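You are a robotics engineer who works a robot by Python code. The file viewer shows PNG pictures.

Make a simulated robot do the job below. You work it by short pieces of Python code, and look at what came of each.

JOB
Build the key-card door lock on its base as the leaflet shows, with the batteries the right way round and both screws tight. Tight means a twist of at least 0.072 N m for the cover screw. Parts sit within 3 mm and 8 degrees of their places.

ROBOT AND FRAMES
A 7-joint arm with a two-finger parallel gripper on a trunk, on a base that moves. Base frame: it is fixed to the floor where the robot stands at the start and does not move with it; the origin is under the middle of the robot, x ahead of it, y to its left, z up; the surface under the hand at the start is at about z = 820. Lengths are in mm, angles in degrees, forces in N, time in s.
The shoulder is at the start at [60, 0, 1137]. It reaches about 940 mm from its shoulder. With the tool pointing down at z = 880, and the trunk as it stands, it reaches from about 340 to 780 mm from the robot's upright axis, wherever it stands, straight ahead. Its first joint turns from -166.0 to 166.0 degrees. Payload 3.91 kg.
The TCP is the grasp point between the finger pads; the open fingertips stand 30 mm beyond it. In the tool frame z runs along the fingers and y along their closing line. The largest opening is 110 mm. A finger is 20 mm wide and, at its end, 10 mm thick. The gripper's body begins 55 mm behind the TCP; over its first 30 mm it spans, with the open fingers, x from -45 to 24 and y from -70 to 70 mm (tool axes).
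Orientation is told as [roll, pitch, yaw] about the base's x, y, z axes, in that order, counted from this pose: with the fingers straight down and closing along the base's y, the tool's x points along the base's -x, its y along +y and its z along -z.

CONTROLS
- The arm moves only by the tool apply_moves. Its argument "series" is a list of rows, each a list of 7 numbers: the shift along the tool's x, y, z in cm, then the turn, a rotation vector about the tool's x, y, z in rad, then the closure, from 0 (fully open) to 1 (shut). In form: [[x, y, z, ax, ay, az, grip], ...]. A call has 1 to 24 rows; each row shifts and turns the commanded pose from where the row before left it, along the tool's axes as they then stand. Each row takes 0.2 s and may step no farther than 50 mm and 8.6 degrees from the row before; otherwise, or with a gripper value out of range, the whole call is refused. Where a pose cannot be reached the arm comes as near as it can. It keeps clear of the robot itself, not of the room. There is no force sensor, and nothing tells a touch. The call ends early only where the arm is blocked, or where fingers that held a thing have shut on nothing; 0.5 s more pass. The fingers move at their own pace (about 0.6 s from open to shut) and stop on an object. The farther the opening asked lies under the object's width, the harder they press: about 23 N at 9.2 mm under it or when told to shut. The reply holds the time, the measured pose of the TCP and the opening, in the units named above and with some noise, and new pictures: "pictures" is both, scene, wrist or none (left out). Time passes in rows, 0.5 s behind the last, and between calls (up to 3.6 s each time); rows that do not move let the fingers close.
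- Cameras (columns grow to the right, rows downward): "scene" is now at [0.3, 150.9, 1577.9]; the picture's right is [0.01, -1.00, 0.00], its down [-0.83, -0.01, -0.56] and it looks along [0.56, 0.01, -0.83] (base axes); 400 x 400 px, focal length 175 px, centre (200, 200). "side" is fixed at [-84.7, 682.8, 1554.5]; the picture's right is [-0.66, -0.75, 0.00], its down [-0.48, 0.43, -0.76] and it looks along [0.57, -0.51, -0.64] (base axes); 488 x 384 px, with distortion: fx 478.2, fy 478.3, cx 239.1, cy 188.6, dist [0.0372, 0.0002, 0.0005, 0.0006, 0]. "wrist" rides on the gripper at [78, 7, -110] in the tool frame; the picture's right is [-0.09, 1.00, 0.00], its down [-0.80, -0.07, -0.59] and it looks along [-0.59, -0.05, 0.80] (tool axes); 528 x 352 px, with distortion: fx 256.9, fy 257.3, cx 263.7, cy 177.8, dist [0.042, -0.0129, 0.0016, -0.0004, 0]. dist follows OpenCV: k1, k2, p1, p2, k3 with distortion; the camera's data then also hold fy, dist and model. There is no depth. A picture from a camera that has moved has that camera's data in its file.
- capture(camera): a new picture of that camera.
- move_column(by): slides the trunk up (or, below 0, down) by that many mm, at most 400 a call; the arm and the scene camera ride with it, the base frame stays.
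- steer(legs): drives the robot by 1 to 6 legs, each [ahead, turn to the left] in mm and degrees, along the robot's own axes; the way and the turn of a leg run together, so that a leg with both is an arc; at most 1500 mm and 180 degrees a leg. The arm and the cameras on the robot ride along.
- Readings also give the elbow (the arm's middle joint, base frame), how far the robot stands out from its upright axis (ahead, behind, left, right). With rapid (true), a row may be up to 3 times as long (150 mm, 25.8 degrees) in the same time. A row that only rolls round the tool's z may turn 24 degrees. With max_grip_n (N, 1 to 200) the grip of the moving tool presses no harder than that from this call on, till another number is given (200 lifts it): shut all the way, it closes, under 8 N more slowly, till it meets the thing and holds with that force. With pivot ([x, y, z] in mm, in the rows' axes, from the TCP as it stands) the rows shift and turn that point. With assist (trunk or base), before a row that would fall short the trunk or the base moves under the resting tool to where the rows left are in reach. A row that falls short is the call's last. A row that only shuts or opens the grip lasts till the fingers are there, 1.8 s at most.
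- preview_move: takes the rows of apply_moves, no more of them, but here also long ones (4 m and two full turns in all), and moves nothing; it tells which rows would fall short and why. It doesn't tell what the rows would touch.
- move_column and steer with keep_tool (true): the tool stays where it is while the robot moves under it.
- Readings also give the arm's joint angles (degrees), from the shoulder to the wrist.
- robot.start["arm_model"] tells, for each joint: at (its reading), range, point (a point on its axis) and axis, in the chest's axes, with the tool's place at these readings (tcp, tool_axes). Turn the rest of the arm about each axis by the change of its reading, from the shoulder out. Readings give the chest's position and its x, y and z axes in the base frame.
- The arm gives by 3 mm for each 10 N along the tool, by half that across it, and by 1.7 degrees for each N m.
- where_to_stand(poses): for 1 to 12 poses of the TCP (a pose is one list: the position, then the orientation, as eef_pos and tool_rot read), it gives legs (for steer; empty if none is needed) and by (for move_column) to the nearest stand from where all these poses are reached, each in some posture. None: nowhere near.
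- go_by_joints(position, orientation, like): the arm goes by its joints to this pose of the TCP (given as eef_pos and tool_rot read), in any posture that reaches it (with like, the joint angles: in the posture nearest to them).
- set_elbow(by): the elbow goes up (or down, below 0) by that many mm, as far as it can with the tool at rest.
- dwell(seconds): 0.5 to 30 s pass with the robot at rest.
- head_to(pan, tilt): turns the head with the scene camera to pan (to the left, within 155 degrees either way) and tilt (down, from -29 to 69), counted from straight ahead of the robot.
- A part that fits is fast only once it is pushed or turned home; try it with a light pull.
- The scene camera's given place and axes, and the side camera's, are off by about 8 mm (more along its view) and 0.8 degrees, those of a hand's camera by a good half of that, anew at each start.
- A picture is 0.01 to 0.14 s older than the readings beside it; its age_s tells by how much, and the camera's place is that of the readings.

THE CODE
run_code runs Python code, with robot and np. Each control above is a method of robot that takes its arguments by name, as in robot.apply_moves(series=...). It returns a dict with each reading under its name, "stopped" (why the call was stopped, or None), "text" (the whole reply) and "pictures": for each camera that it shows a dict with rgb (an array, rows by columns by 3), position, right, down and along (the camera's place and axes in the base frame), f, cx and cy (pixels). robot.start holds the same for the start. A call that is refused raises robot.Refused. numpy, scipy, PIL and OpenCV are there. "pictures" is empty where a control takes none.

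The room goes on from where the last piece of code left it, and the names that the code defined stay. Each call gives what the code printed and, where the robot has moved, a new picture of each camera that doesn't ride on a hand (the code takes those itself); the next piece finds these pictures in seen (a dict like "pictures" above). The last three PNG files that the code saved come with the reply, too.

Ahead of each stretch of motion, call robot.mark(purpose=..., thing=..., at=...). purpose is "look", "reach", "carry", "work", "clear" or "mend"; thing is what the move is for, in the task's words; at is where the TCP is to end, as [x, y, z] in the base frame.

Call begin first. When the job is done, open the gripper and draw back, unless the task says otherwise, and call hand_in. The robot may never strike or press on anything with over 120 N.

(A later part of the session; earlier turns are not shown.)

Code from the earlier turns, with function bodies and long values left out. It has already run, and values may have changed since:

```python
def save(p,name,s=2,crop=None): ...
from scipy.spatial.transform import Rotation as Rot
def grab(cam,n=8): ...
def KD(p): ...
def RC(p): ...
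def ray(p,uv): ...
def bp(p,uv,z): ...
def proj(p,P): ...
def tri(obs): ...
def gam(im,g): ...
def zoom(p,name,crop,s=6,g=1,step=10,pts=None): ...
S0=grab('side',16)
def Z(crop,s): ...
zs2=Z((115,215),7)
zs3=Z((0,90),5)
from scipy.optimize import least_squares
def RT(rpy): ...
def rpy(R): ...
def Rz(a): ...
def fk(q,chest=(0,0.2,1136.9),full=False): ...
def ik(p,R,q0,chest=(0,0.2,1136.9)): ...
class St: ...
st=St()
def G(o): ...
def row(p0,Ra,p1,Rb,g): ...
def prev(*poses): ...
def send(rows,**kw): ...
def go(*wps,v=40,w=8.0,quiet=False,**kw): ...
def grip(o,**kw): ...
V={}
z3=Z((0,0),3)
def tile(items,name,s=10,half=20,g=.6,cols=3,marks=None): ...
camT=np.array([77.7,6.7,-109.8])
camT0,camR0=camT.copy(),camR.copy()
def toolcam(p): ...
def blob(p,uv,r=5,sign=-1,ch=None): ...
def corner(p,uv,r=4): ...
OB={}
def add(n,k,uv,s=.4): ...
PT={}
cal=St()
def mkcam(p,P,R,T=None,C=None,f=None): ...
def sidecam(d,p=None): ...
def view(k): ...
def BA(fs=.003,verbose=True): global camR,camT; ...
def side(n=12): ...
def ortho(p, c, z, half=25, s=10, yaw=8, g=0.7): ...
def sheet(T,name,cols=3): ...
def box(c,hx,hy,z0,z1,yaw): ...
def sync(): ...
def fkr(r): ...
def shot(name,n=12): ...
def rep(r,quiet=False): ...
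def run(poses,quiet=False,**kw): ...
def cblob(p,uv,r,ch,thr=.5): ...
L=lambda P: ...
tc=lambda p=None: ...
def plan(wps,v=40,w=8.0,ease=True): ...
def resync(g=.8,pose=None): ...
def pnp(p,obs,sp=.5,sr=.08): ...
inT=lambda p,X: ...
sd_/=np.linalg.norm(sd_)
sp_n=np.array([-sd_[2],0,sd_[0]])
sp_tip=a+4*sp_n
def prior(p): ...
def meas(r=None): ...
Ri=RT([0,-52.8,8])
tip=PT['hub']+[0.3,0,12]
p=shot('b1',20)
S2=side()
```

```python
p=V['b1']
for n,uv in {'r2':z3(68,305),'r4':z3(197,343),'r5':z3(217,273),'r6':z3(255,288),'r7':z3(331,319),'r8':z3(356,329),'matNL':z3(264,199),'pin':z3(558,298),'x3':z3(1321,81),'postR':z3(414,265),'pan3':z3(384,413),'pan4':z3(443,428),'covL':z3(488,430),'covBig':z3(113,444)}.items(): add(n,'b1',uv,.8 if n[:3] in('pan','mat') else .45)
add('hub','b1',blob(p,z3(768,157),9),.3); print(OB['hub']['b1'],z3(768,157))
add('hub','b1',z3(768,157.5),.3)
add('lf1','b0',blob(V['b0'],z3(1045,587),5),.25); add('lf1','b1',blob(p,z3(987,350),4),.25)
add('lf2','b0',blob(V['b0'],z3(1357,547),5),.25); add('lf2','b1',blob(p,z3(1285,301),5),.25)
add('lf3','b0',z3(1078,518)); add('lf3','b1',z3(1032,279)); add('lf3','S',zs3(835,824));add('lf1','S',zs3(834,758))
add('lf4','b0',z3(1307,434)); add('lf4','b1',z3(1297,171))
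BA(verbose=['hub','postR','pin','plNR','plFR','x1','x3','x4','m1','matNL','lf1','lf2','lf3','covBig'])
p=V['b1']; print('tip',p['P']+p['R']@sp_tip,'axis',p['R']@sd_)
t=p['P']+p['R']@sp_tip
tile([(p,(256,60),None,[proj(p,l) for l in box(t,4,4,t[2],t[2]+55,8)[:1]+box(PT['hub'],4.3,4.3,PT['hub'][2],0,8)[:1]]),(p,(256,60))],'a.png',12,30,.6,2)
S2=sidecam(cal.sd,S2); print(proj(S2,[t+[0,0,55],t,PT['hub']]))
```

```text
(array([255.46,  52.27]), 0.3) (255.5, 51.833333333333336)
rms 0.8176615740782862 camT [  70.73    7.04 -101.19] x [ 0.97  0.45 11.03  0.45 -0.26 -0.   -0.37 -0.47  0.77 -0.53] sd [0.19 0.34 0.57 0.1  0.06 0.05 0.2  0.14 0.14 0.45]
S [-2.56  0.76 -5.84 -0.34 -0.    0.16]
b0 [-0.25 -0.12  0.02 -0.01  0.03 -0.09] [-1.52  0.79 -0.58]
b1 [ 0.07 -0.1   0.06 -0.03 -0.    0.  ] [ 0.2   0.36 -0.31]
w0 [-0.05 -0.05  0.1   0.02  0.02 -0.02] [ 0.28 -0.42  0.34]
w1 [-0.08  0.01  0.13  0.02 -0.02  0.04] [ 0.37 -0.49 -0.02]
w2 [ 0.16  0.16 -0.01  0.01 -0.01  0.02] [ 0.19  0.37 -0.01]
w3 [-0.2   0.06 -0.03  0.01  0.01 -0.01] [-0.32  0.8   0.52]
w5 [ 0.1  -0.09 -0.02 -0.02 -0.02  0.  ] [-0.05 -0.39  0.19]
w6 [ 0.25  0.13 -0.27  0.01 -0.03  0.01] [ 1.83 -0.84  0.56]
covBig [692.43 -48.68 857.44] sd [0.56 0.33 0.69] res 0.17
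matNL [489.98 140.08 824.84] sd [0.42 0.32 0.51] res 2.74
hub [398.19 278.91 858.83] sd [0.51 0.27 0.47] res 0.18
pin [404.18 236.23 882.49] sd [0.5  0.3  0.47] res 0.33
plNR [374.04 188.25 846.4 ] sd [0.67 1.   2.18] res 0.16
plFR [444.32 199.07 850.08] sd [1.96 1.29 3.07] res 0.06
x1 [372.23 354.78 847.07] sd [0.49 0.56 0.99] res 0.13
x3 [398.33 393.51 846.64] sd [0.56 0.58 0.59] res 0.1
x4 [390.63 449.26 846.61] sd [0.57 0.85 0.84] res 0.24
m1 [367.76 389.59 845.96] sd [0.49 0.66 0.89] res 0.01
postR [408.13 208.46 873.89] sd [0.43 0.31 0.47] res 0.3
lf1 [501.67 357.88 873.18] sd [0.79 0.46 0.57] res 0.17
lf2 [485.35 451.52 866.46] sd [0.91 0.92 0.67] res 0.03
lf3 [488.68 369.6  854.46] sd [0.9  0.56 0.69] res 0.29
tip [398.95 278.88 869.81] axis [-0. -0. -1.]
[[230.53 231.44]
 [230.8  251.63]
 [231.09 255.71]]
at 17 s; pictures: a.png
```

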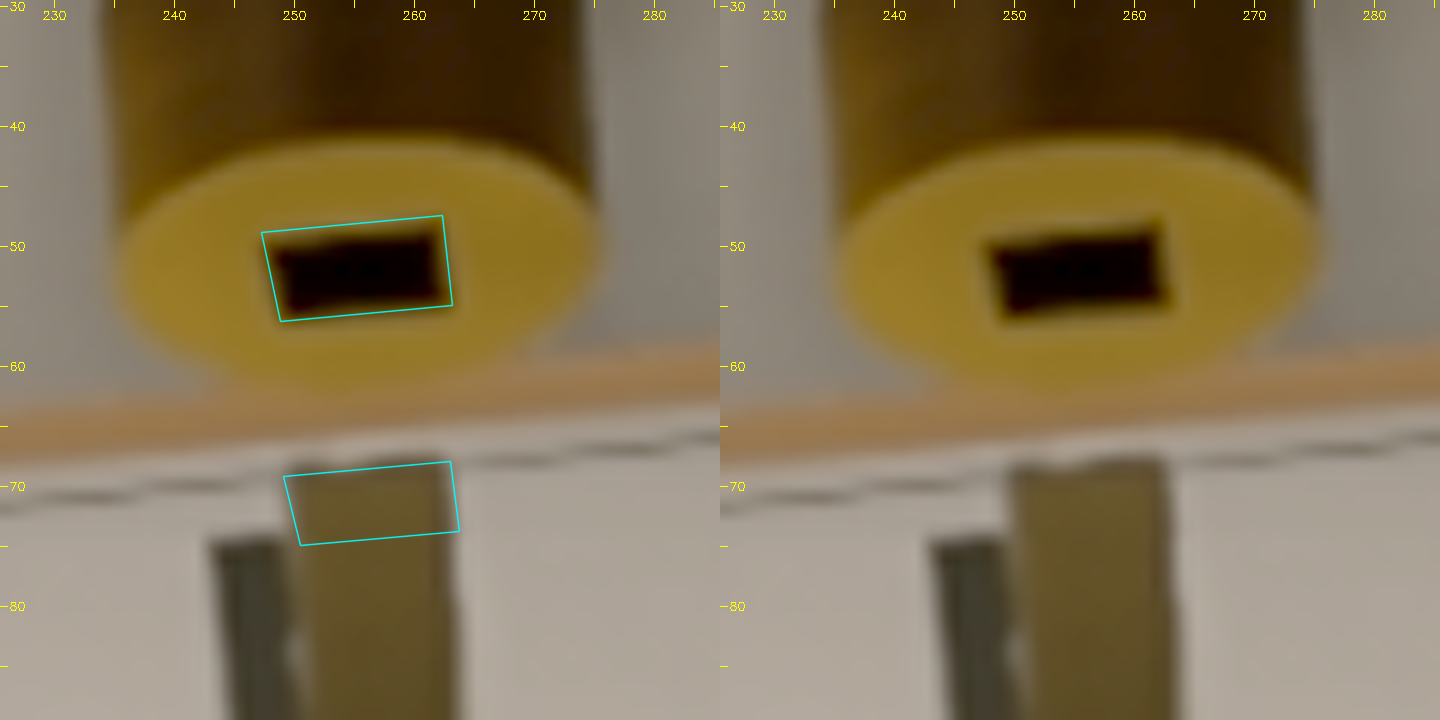

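```python
for n in OB:
    if n in PT:
        for k in list(OB[n]):
            e=np.linalg.norm(proj(view(k),PT[n])-OB[n][k][0])
            if e>1.3: print('drop',n,k,e); del OB[n][k]
go((st.p+[-0.4,0,-15.5],),v=5)
p=shot('b2'); S2=side()
tile([(V['b1'],(256,100)),(p,(256,100),proj(p,[PT['hub'],PT['pin']]))],'a.png',5,80,.6,2)
zoom(S2,'b.png',(200,205,280,285),8,.6)
```

```text
drop covL b1 5.905029571013755
drop matNL b1 2.7396744277496636
drop pan3 b1 3.5165940435374377
drop gr2 w5 1.4829823517567384
drop pan4 b1 2.0764941348526014
t 18.3 cmd [372.06 275.08 913.3 ] [  0.  -52.8   8. ] | eef err [1.74 0.02 0.2 ] fk err [ 0.53  1.04 -0.49] rot err [-0.21 -0.27  0.01] | open 7.2 q [-103.7, 59.0, -46.7, 141.9, 22.9, -31.2, 51.8] chest [-0.6, 1.2, 1136.8]
at 18 s; pictures: scene, side, a.png, b.png
```

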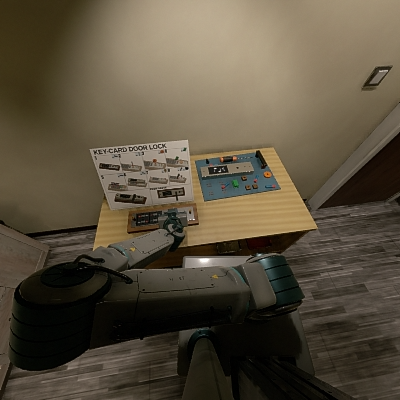

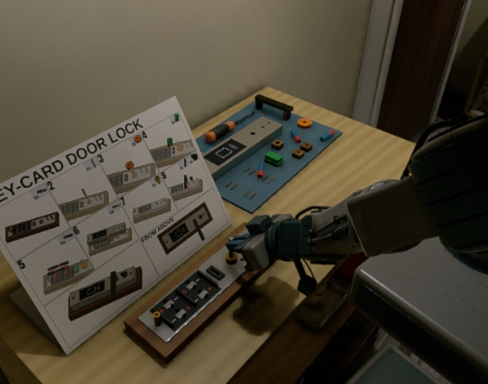

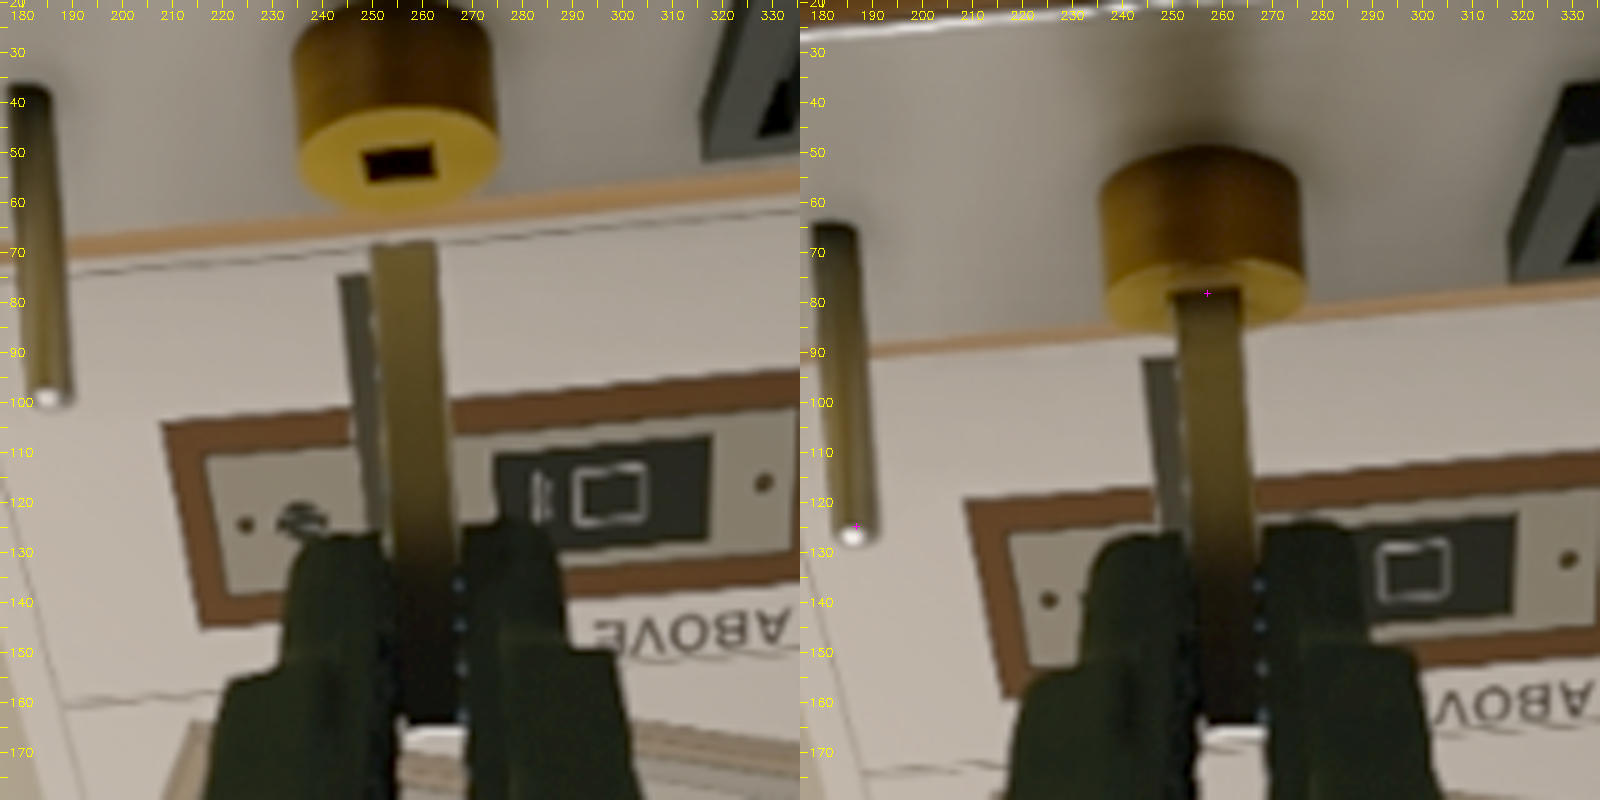

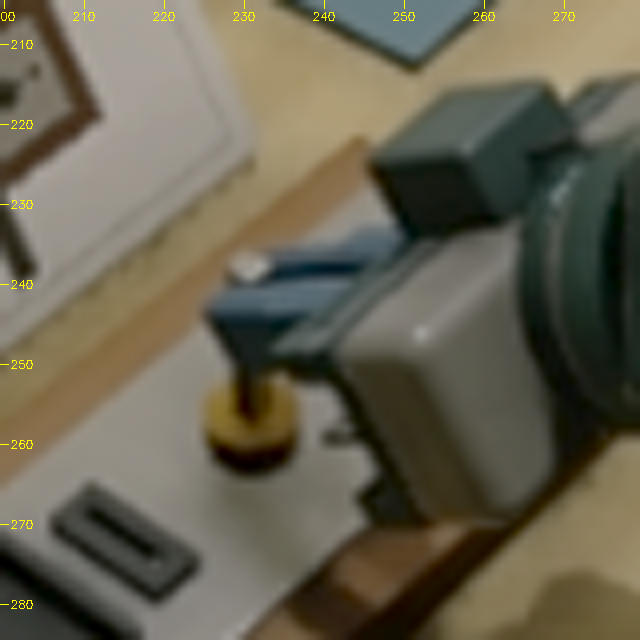

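```python
robot.mark(purpose='work',thing='spindle',at=list(map(float,st.p+[0,0,-11.5])))
go((st.p+[0,0,-11.5],),v=4)
p=shot('b3')
tile([(V['b2'],(256,100)),(p,(256,100),proj(p,[PT['hub'],PT['pin']]))],'a.png',5,80,.6,2)
```

```text
t 19.1 cmd [372.06 275.08 901.8 ] [  0.  -52.8   8. ] | eef err [ 0.04 -0.68  3.6 ] fk err [ 1.21 -0.21  4.77] rot err [ 0.17 -0.67  0.01] | open 7.2 q [-103.2, 60.4, -45.6, 141.5, 23.8, -32.3, 52.5] chest [-0.1, -0.3, 1137.9]
at 19 s; pictures: scene, side, a.png
```

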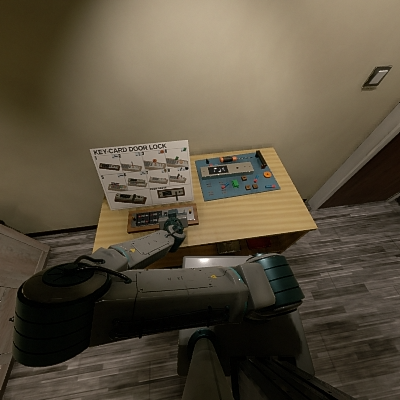

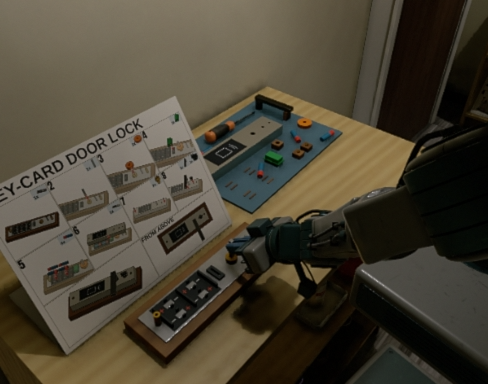

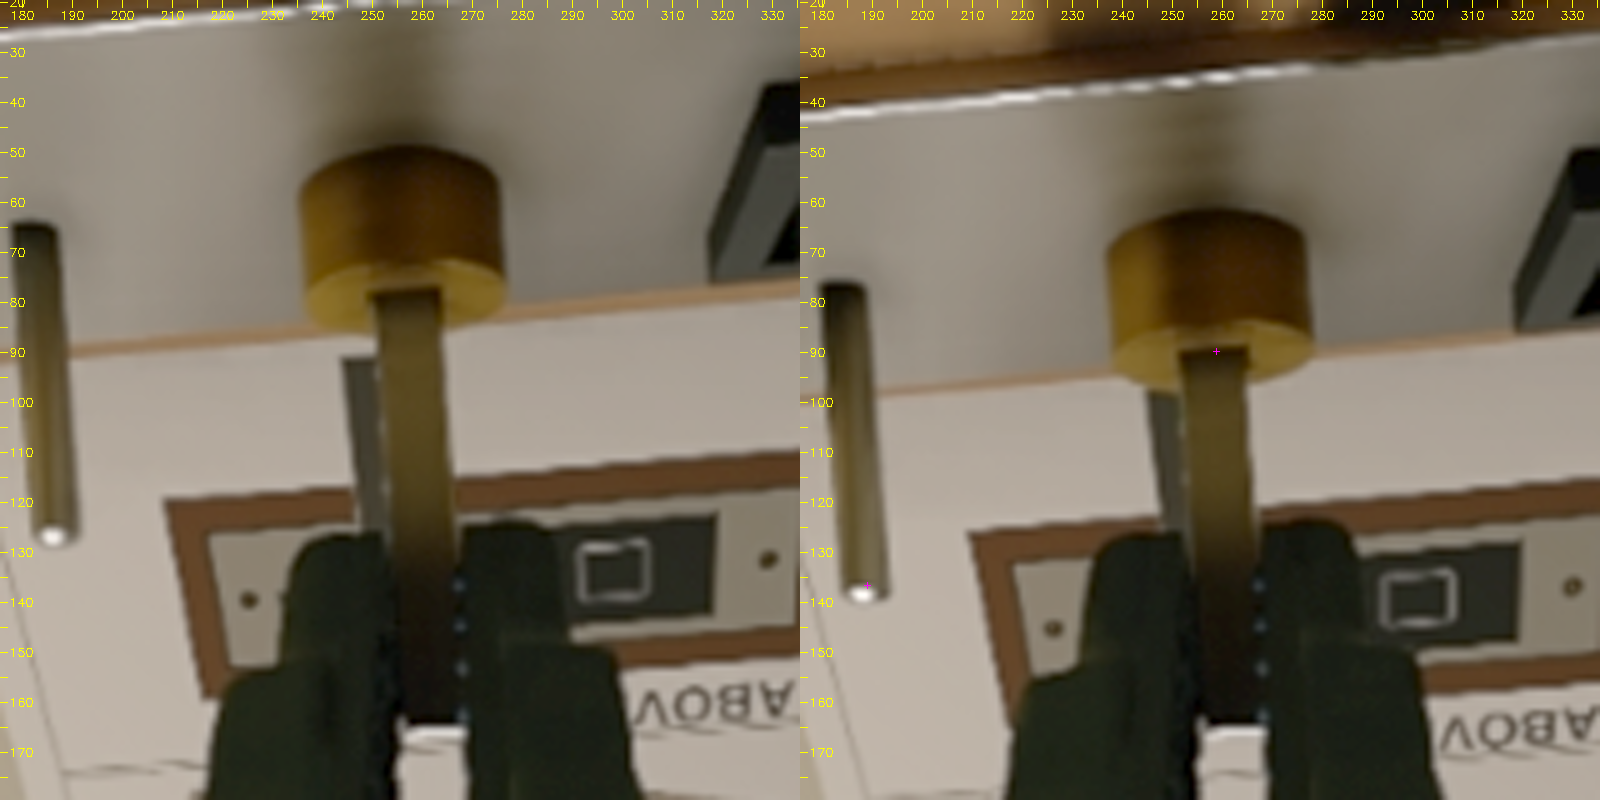

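```python
go((st.p+[0,0,6.8],),v=4)
p=shot('b4')
tile([(V['b3'],(256,100)),(p,(256,100))],'a.png',5,80,.6,2)
```

```text
t 20.0 cmd [372.06 275.08 908.6 ] [  0.  -52.8   8. ] | eef err [1.74 1.42 0.9 ] fk err [ 0.58 -0.6  -1.13] rot err [-0.22 -0.03 -0.  ] | open 7.2 q [-103.1, 59.5, -45.9, 141.6, 23.1, -31.5, 51.9] chest [-0.3, -0.4, 1136.7]
at 20 s; pictures: scene, side, a.png
```

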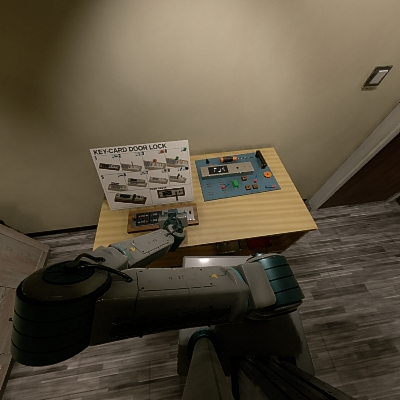

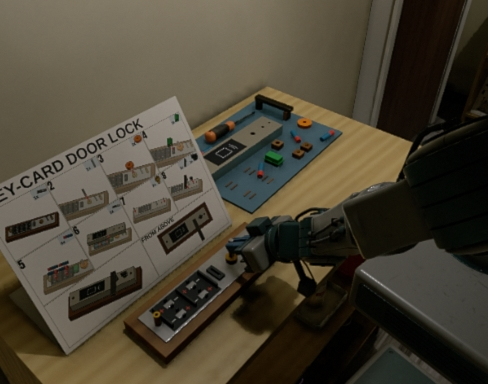

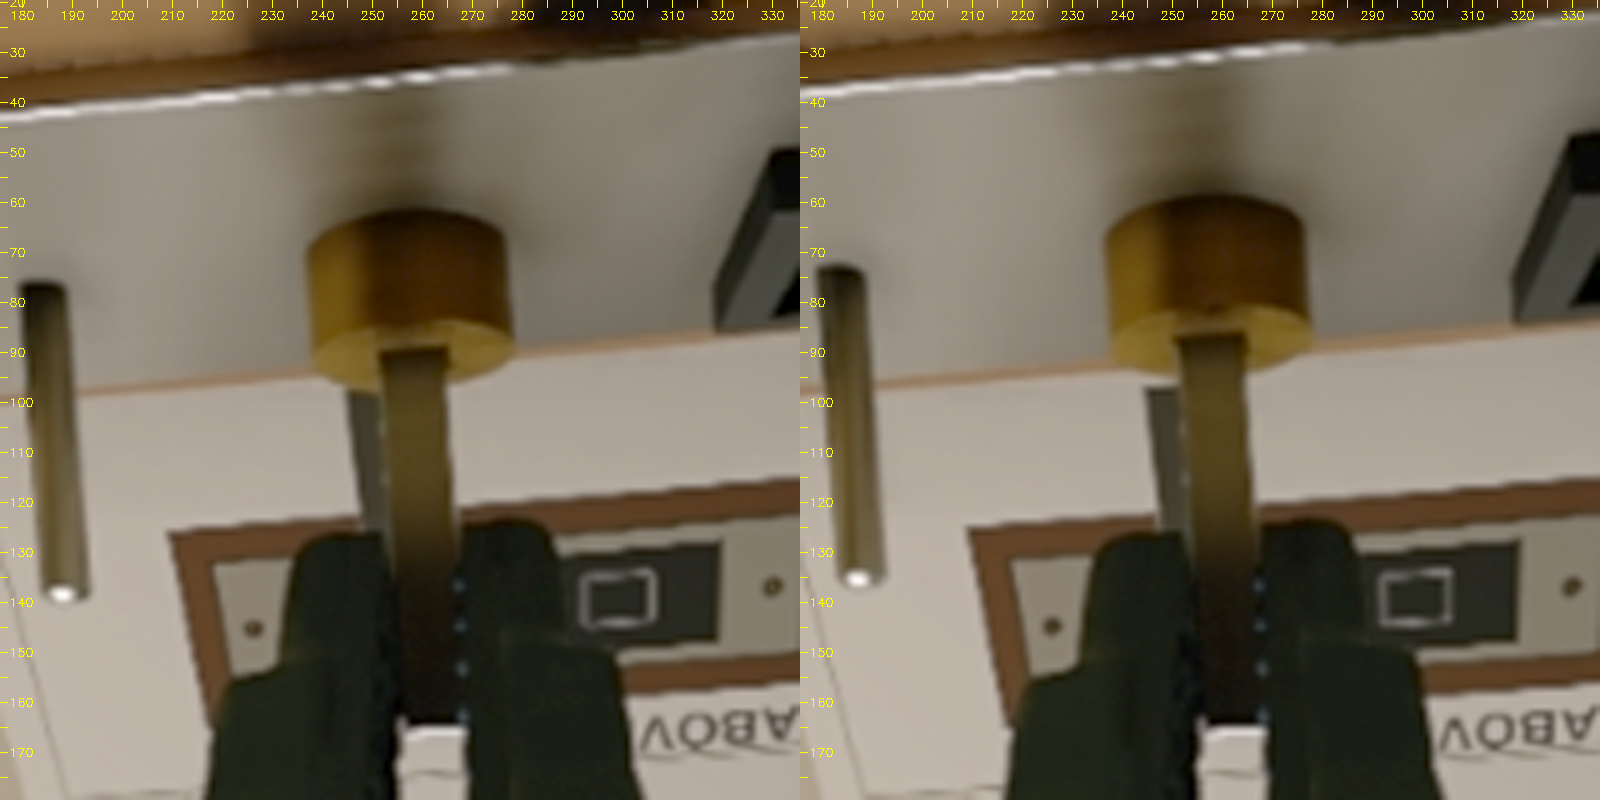

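```python
for l in st.log[-9:]: print(l['r']['time_s'],l['p'],l['r']['chest position'],l['r']['chest axes'],l['r']['robot x, y, heading'],l['r']['trunk travel left (down, up)'])
def depth(v):
    d=ray(tc(),(258,v))[0]; a0=sp_tip-4.2*sp_n; X=camT+d*((a0-camT)@sp_n)/(d@sp_n); return (sp_tip-X)@sd_
print([depth(v) for v in(68.4,77.3,89.3,86.3)])
p=V['b3']
for v in (61.3,84): 
    d=ray(p,(258,v))[0]; n=Rz(8)[:,0]; print(p['position']+d*((PT['hub']-11.5*n-p['position'])@n)/(d@n))
tile([(V[k],(257,78)) for k in('b2','b3','b4')],'a.png',9,28,.6,3)
```

```text
7.4 [ 501.24  144.13 1006.84] [-0.7, 0.8, 1136.9] [[1.0, -0.0001, -0.0002], [0.0001, 1.0, 0.0001], [0.0002, -0.0001, 1.0]] [-3.5, -3.2, 0.1] [-582.0, 28.0]
9.8 [581.36 115.73 886.79] [-0.8, 1.0, 1136.9] [[1.0, 0.0, -0.0001], [0.0, 1.0, -0.0002], [0.0001, 0.0002, 1.0]] [-3.5, -3.2, 0.1] [-582.0, 28.0]
10.9 [582.74 116.27 855.39] [-0.9, 1.0, 1137.0] [[1.0, 0.0, 0.0], [0.0, 1.0, -0.0002], [0.0, 0.0002, 1.0]] [-3.5, -3.2, 0.1] [-582.0, 28.0]
11.4 [582.74 116.27 855.39] [-1.2, 0.6, 1137.0] [[1.0, -0.0001, 0.0003], [0.0001, 1.0, 0.0002], [-0.0003, -0.0002, 1.0]] [-3.5, -3.2, 0.1] [-582.0, 28.0]
14.7 [415. 270. 945.] [-0.9, 1.1, 1136.9] [[1.0, 0.0, 0.0], [0.0, 1.0, -0.0003], [0.0, 0.0003, 1.0]] [-3.5, -3.2, 0.1] [-582.0, 28.0]
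17.0 [372.46 275.08 928.8 ] [-0.7, 0.9, 1136.9] [[1.0, 0.0, -0.0002], [0.0, 1.0, -0.0001], [0.0002, 0.0001, 1.0]] [-3.5, -3.2, 0.1] [-582.0, 28.0]
18.3 [372.06 275.08 913.3 ] [-0.6, 1.2, 1136.8] [[1.0, -0.0002, -0.0002], [0.0002, 1.0, -0.0004], [0.0002, 0.0004, 1.0]] [-3.5, -3.2, 0.1] [-582.0, 28.0]
19.1 [372.06 275.08 901.8 ] [-0.1, -0.3, 1137.9] [[1.0, 0.0, 0.0004], [0.0, 1.0, 0.0001], [-0.0004, -0.0001, 1.0]] [-3.5, -3.2, 0.1] [-582.0, 28.0]
20.0 [372.06 275.08 908.6 ] [-0.3, -0.4, 1136.7] [[1.0, 0.0, -0.0003], [0.0, 1.0, -0.0003], [0.0003, 0.0003, 1.0]] [-3.5, -3.2, 0.1] [-582.0, 28.0]
[np.float64(0.07098817970114697), np.float64(5.074518498742336), np.float64(11.837706210092676), np.float64(10.145179441207958)]
[386.63 278.49 847.68]
[386.76 277.59 859.62]
at 20 s; pictures: a.png
```

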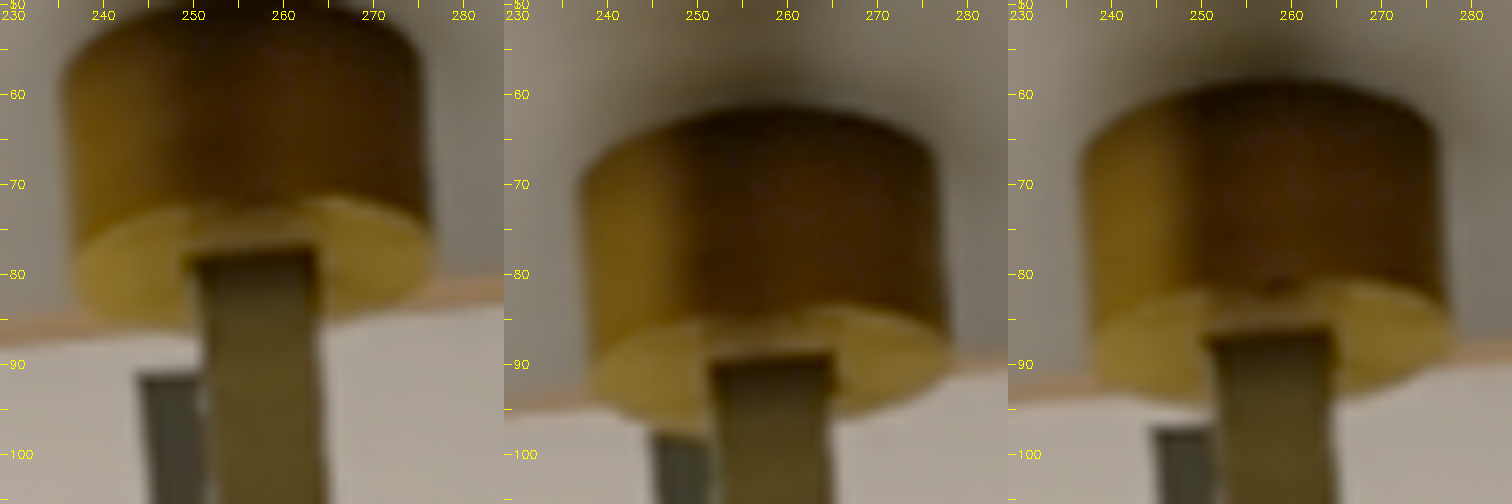

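```python
b=st.p.copy()
go(([b[0],b[1],924],),v=8)
p=shot('b5')
go(([b[0],b[1],900.0],),v=5)
p=shot('b6')
go(([b[0],b[1],908.6],),v=4)
p=shot('b7')
tile([(V[k],(257,78)) for k in('b5','b6','b7')]+[(V[k],(257,150)) for k in('b5','b6','b7')],'a.png',9,28,.6,3)
```

```text
t 21.0 cmd [372.06 275.08 924.  ] [  0.  -52.8   8. ] | eef err [-0.66  0.42  1.1 ] fk err [-0.81 -1.06 -0.58] rot err [-0.3   0.18  0.15] | open 7.2 q [-104.6, 57.1, -48.3, 142.6, 21.4, -29.8, 51.5] chest [-0.6, -0.5, 1136.8]
t 22.5 cmd [372.06 275.08 900.  ] [  0.  -52.8   8. ] | eef err [ 1.04 -0.08  5.7 ] fk err [0.21 0.16 6.45] rot err [ 0.17 -0.85 -0.01] | open 7.2 q [-103.5, 60.8, -45.8, 141.5, 23.6, -32.3, 53.0] chest [-1.1, 0.1, 1138.0]
t 23.6 cmd [372.06 275.08 908.6 ] [  0.  -52.8   8. ] | eef err [ 1.84 -0.48  0.  ] fk err [1.99 0.97 0.1 ] rot err [-0.12 -0.11 -0.01] | open 7.2 q [-103.3, 59.6, -46.2, 141.6, 22.8, -31.4, 52.4] chest [0.6, 1.1, 1137.1]
at 24 s; pictures: scene, side, a.png
```

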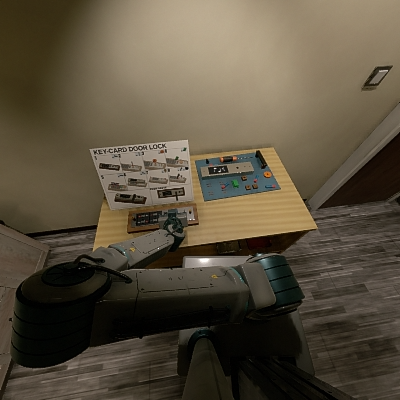

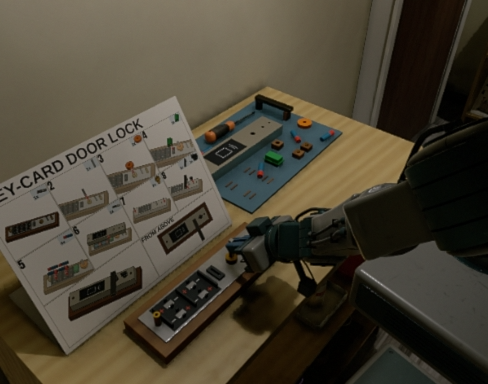

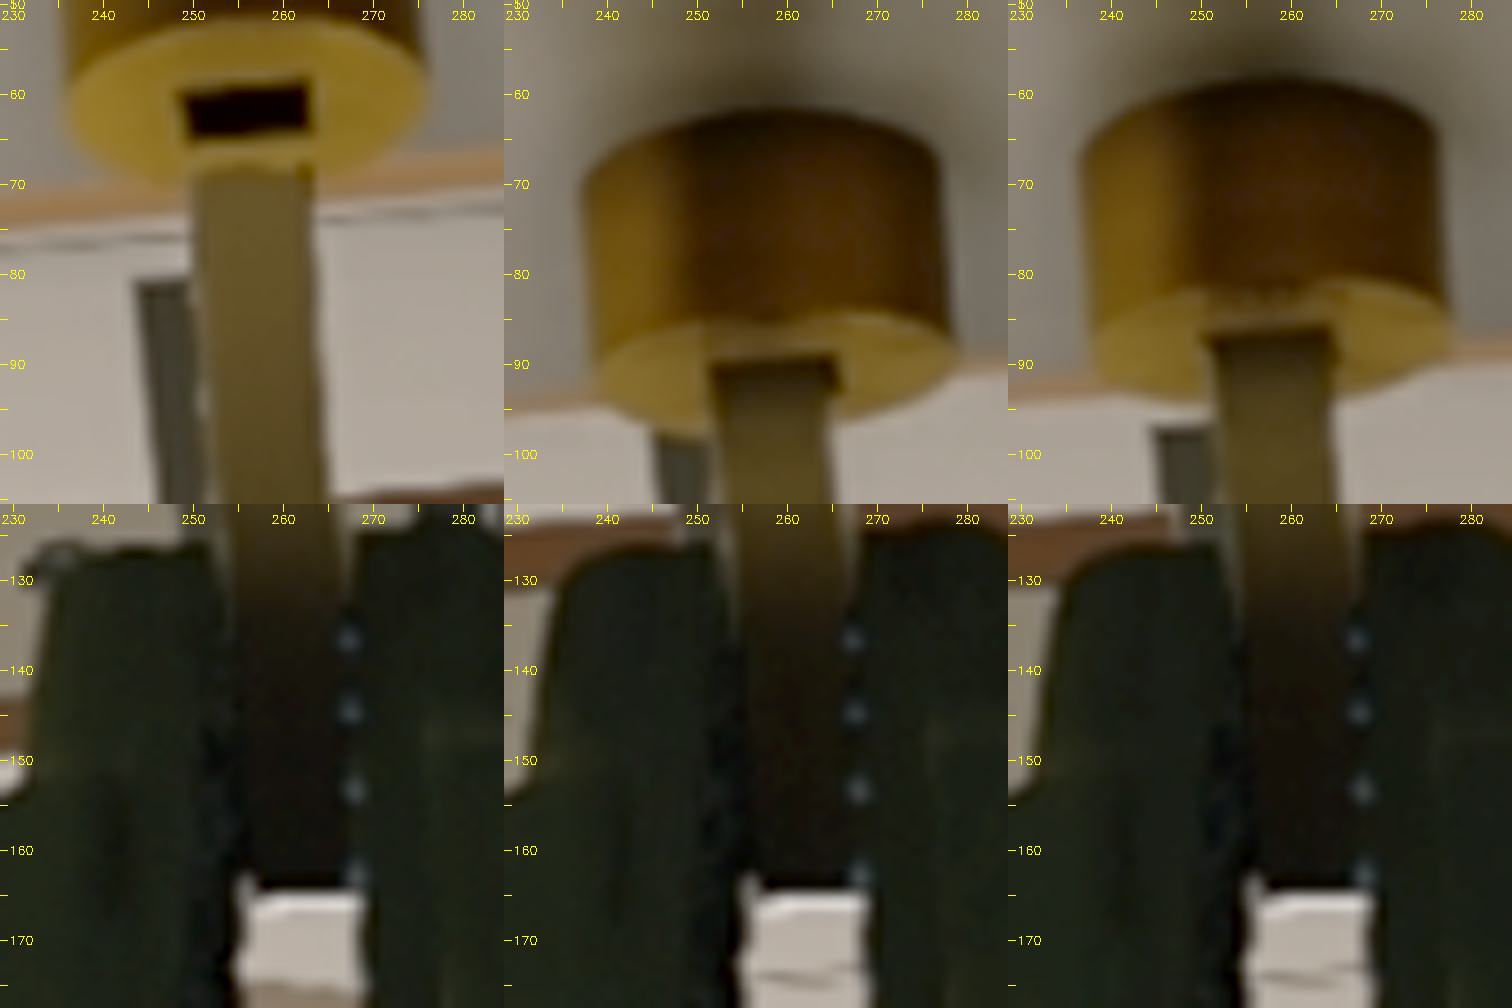

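```python
print(PT['disc'])
go(([b[0],b[1],904.5],),v=4,quiet=True)
robot.mark(purpose='clear',thing='spindle',at=[345,271,945])
run([(st.p,st.R,G(24))]+plan([(st.p+[-16,-2,30],None,30)],v=25),quiet=True)
p=shot('b8'); 
robot.mark(purpose='reach',thing='orange disc',at=[660,-218,858])
go(([420,170,990],[0,-32,0],58),([645,-212,905],[0,0,-10],58),v=42)
p=shot('d0',16); save(gam(p['rgb'],.7),'a.png',3); save(gam(V['b8']['rgb'],.7),'b.png',2)
sheet([ortho(V[k],PT['disc'],PT['disc'][2],25,10) for k in('w2','w3','d0')],'c.png')
```

```text
[ 660.01 -217.97  838.34]
t 29.3 cmd [ 645. -212.  905.] [  0.   0. -10.] | eef err [-0.1 -1.8  1.1] fk err [ 0.38 -0.02  0.24] rot err [-0.13 -0.08  0.06] | open 58.4 q [32.2, 58.2, 21.0, 75.8, -23.4, 50.1, 4.6] chest [0.4, 0.7, 1137.2]
at 29 s; pictures: scene, side, a.png, b.png, c.png
```

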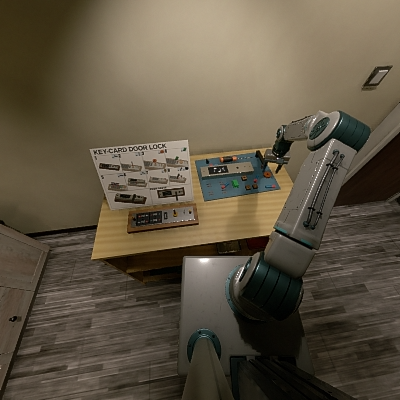

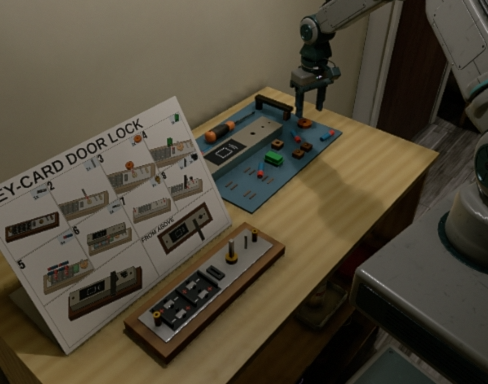

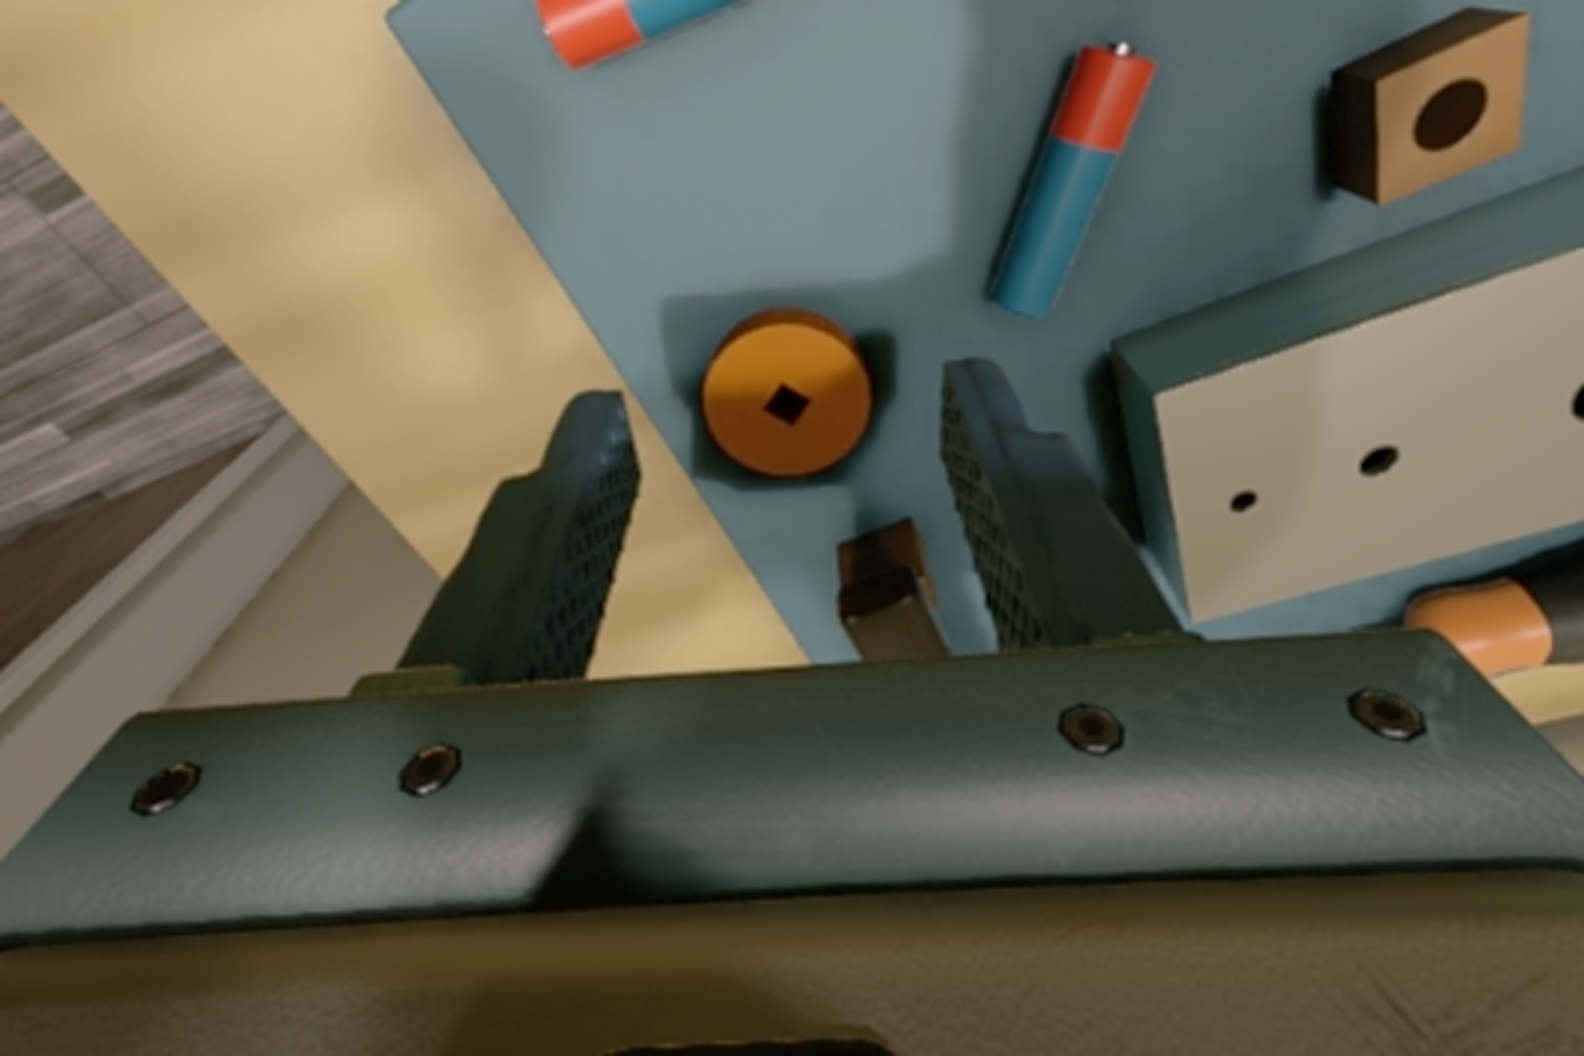

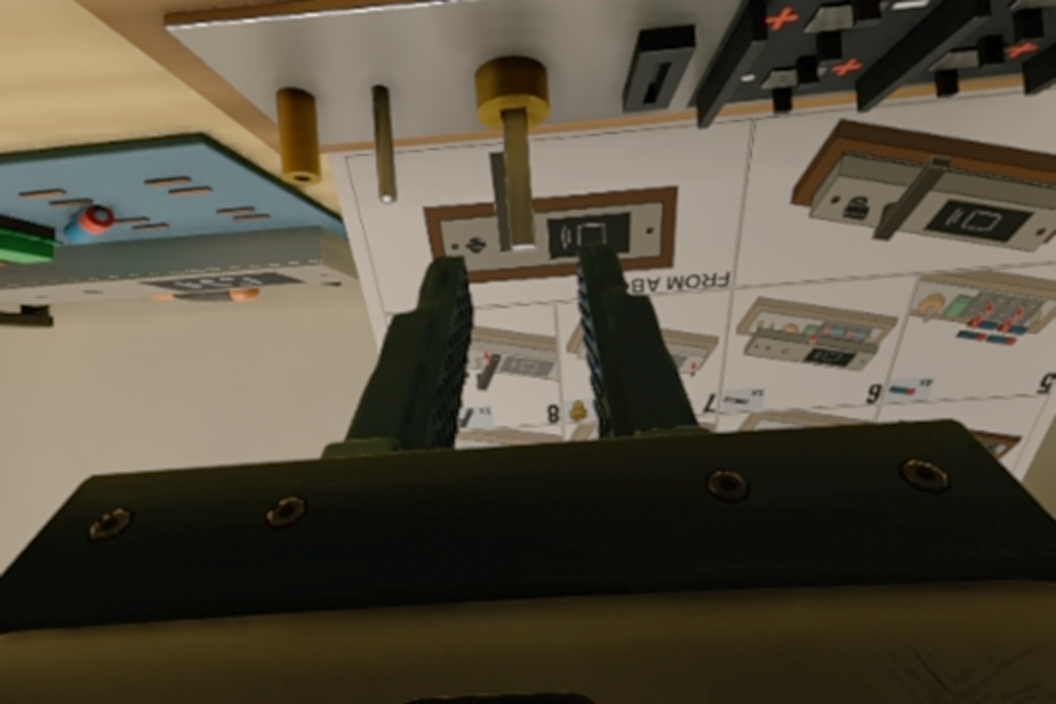

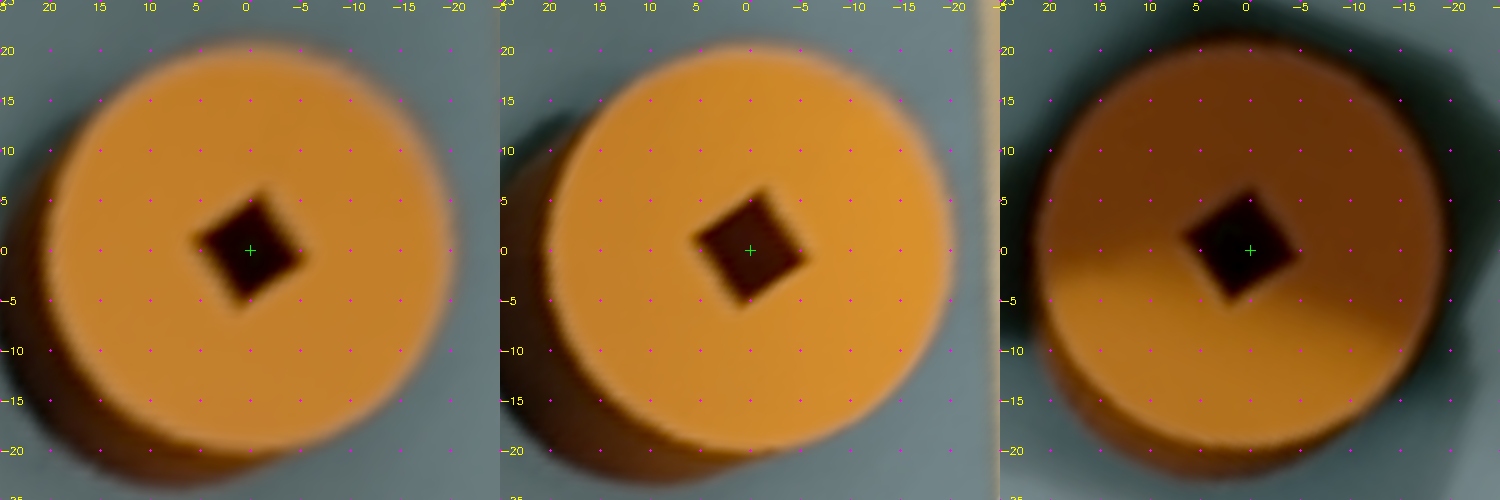

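```python
p=V['d0']
add('disc','d0',blob(p,z3(787,404),12),.4); add('covMid','d0',blob(p,z3(1379,460),9),.25); add('covS','d0',blob(p,z3(1243,501),7),.25); add('covC1','d0',z3(1157,395),.6); add('covC2','d0',z3(1192,621),.6); add('matNR','d0',z3(387,17),.6)
add('disc','d0',z3(787.5,404),.3)
BA(verbose=['disc','matNR','covMid','covS','hub'])
resync(.7,(V['d0']['P'],V['d0']['R']))
c=PT['disc']
go(([c[0],c[1],876],None,52),([c[0],c[1],858],None,52),v=18)
shot('d1'); grip(0); shot('d2')
tile([(V[k],(260,140),proj(V[k],[PT['disc']])) for k in('d1','d2')],'a.png',5,75,.7,2)
```

```text
rms 0.42655117436325257 camT [  70.99    7.08 -101.61] x [ 0.98  0.49 10.54  0.47 -0.26 -0.   -0.16 -0.47  0.78 -0.68] sd [0.18 0.34 0.53 0.09 0.06 0.05 0.18 0.14 0.14 0.47]
S [-2.99  0.22 -6.28 -0.32 -0.02  0.2 ]
b0 [-0.23 -0.17  0.09 -0.02  0.03 -0.09] [-1.5   0.75 -0.5 ]
b1 [ 0.04 -0.15  0.02 -0.03 -0.02 -0.01] [ 0.16  0.32 -0.35]
d0 [-0.05 -0.34 -0.   -0.02 -0.   -0.  ] [ 0.09 -1.27  0.29]
w0 [-0.05  0.04  0.07  0.04  0.03 -0.  ] [ 0.28 -0.34  0.31]
w1 [-0.04  0.14  0.06  0.03  0.    0.04] [ 0.41 -0.37 -0.09]
w2 [ 0.19  0.27 -0.04  0.03 -0.01  0.03] [ 0.22  0.48 -0.04]
w3 [-0.12  0.16 -0.02  0.    0.   -0.02] [-0.23  0.91  0.53]
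w5 [ 0.03 -0.08  0.02 -0.02 -0.01 -0.  ] [-0.12 -0.38  0.23]
w6 [ 0.23  0.1  -0.2   0.01 -0.03  0.  ] [ 1.81 -0.87  0.63]
disc [ 659.57 -217.15  839.41] sd [0.49 0.39 0.77] res 0.18
covMid [698.55 -91.26 857.78] sd [0.44 0.24 0.58] res 0.24
covS [ 702.39 -118.94  857.84] sd [0.48 0.27 0.61] res 0.22
matNR [ 567.16 -271.73  825.88] sd [0.42 0.71 1.3 ] res 0.3
hub [398.36 278.87 858.74] sd [0.51 0.28 0.47] res 0.18
t 30.6 cmd [ 659.57 -217.15  858.  ] [-0.09 -0.08 -9.96] | eef err [0.33 0.25 0.2 ] fk err [-0.06  1.59 -0.66] rot err [-0.    0.1   0.13] | open 52.1 q [31.2, 65.2, 20.8, 69.9, -25.2, 49.3, 4.7] chest [0.2, 1.0, 1137.3]
t 31.5 cmd [ 659.57 -217.15  858.  ] [-0.09 -0.08 -9.96] | eef err [ 0.53 -0.15  0.6 ] fk err [-0.02  0.87 -0.17] rot err [0.08 0.13 0.13] | open 38.6 q [31.3, 65.2, 20.9, 69.8, -25.2, 49.5, 4.6] chest [0.4, 0.8, 1137.3]
at 32 s; pictures: scene, side, a.png
```

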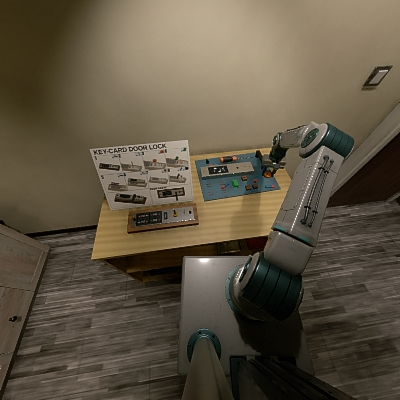

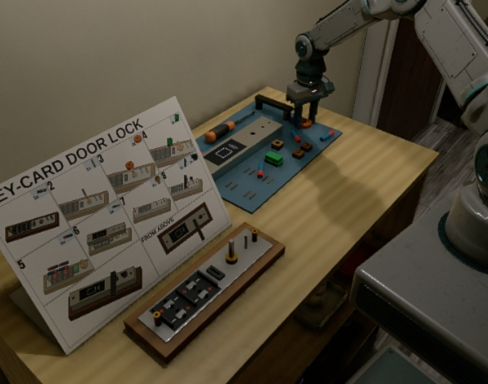

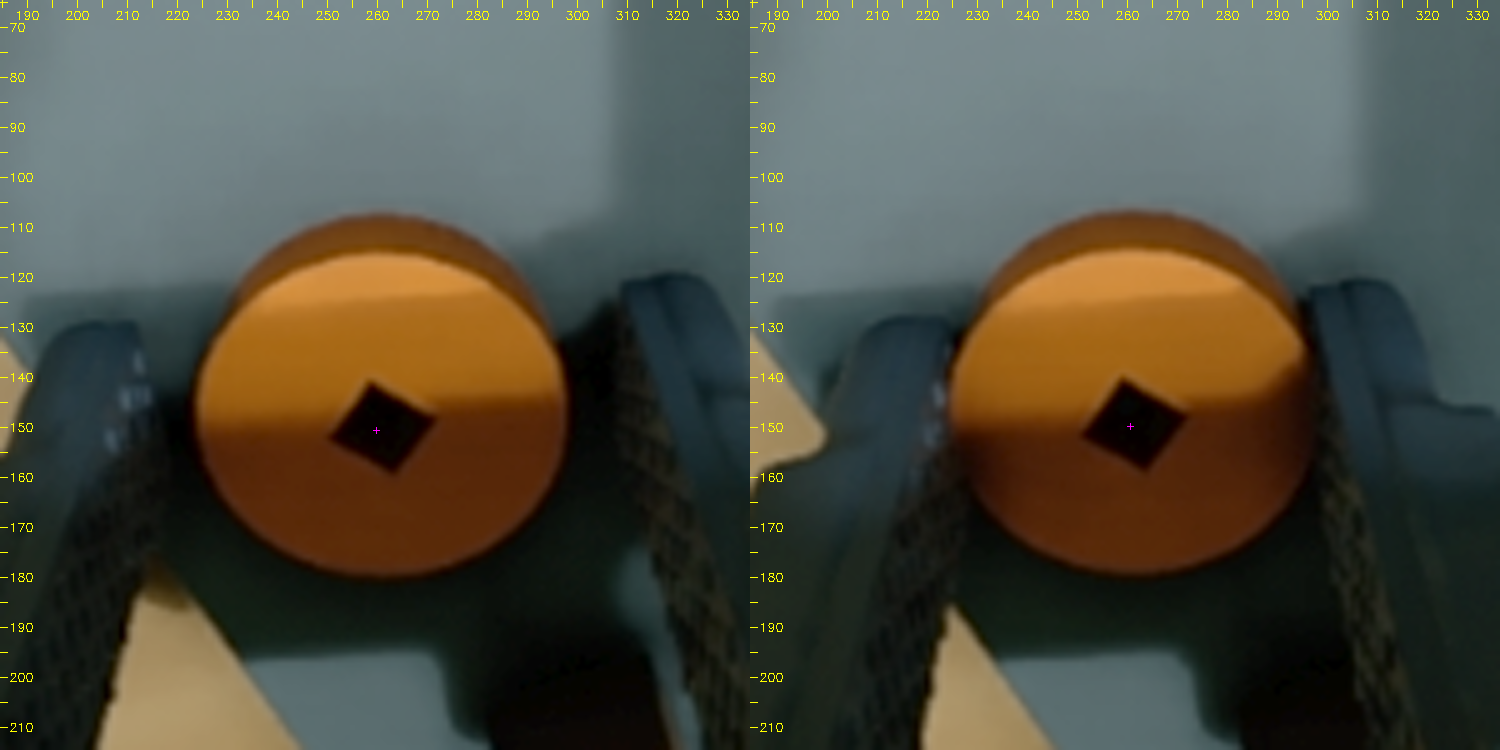

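```python
from scipy.ndimage import map_coordinates, gaussian_filter
def edgefit(p,cam,model,x0,prior_sd,rng=(3,2,1.5),keep=None,sig=.6,lin=1.0):
    # model(x)-> list of 3D polylines ; fits to strongest nearby edges
    im=gaussian_filter((p['rgb']/255.)**lin,(sig,sig,0)); x=np.array(x0,float); x0=x.copy()
    for R_ in rng:
        U=[proj(cam,l) for l in model(x)]; N=[]
        for u in U: t=np.gradient(u,axis=0); t/=np.linalg.norm(t,axis=1,keepdims=True); N.append(np.c_[-t[:,1],t[:,0]])
        U=np.vstack(U);N=np.vstack(N); s=np.arange(-R_-.3,R_+.31,.1); Q=U[:,None]+N[:,None]*s[None,:,None]
        g=np.sqrt(sum(np.gradient(map_coordinates(im[...,c],[Q[...,1],Q[...,0]],order=3,mode='nearest'),axis=1)**2 for c in range(3)))*10
        j=g.argmax(1); ok=(j>1)&(j<len(s)-2)&(g.max(1)>.012)
        if keep is not None: ok&=keep(U)
        E=U+N*s[j][:,None]; wt=np.clip(g.max(1)/.06,.2,1)*ok
        r=least_squares(lambda y:np.r_[((np.vstack([proj(cam,l) for l in model(y)])-E)*N).sum(1)*wt/.3,(y-x0)/prior_sd],x,loss='cauchy'); x=r.x
    return x,E[ok],np.median(np.abs(r.fun[:len(ok)][ok]))*.3
def circ(c,r,a0=0,a1=360,n=60): a=np.radians(np.linspace(a0,a1,n)); return np.c_[c[0]+r*np.cos(a),c[1]+r*np.sin(a),np.full(n,c[2])]
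def seg(a,b,n=8,m=.18): t=np.linspace(m,1-m,n)[:,None]; return np.array(a)*(1-t)+np.array(b)*t
def rect(c,hx,hy,yaw,n=8,m=.18): q=box(c,hx,hy,c[2],c[2],yaw)[0]; return [seg(q[i],q[i+1],n,m) for i in range(4)]
robot.mark(purpose='carry',thing='orange disc',at=[398,279,890])
go((st.p+[-3,3,35],None,None,25),([500,50,965],[0,0,25]),([428,236,955],[0,0,46]),v=40)
p=shot('d3',16); save(gam(p['rgb'],.7),'a.png',3)
for k in('d2','d3'):
    for lin in(1,2.2):
        print(k,edgefit(V[k],tc(),lambda x:[circ(x,20)],[0,0,19],[5,5,5],lin=lin)[::2],edgefit(V[k],tc(),lambda x:rect([x[0],x[1],18.5],x[2],x[2],x[3]),[.5,0,4.2,38],[5,5,1,10],lin=lin)[::2])
```

```text
t 35.3 cmd [428. 236. 955.] [ 0.  0. 46.] | eef err [1.1 1.4 0.2] fk err [ 0.08  1.81 -0.34] rot err [ 0.21 -0.01 -0.04] | open 38.6 q [-4.3, 36.1, 35.0, 118.7, -35.1, 35.6, 17.6] chest [0.3, 0.8, 1136.7]
d2 (array([-0.06,  0.03, 19.12]), np.float64(0.09212343862723095)) (array([ 0.23,  0.06,  4.3 , 37.63]), np.float64(0.0716590069193777))
d2 (array([-0.76, -0.05, 20.52]), np.float64(0.02959589625747394)) (array([ 0.26,  0.07,  4.54, 37.86]), np.float64(0.0195848101383151))
d3 (array([-0.64,  0.02, 20.32]), np.float64(0.08931798215217628)) (array([ 0.33,  0.09,  4.36, 37.8 ]), np.float64(0.09214628897930117))
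d3 (array([-0.46,  0.01, 19.7 ]), np.float64(0.04618673149681304)) (array([ 0.29,  0.02,  4.5 , 37.68]), np.float64(0.03400523808993591))
at 35 s; pictures: scene, side, a.png
```

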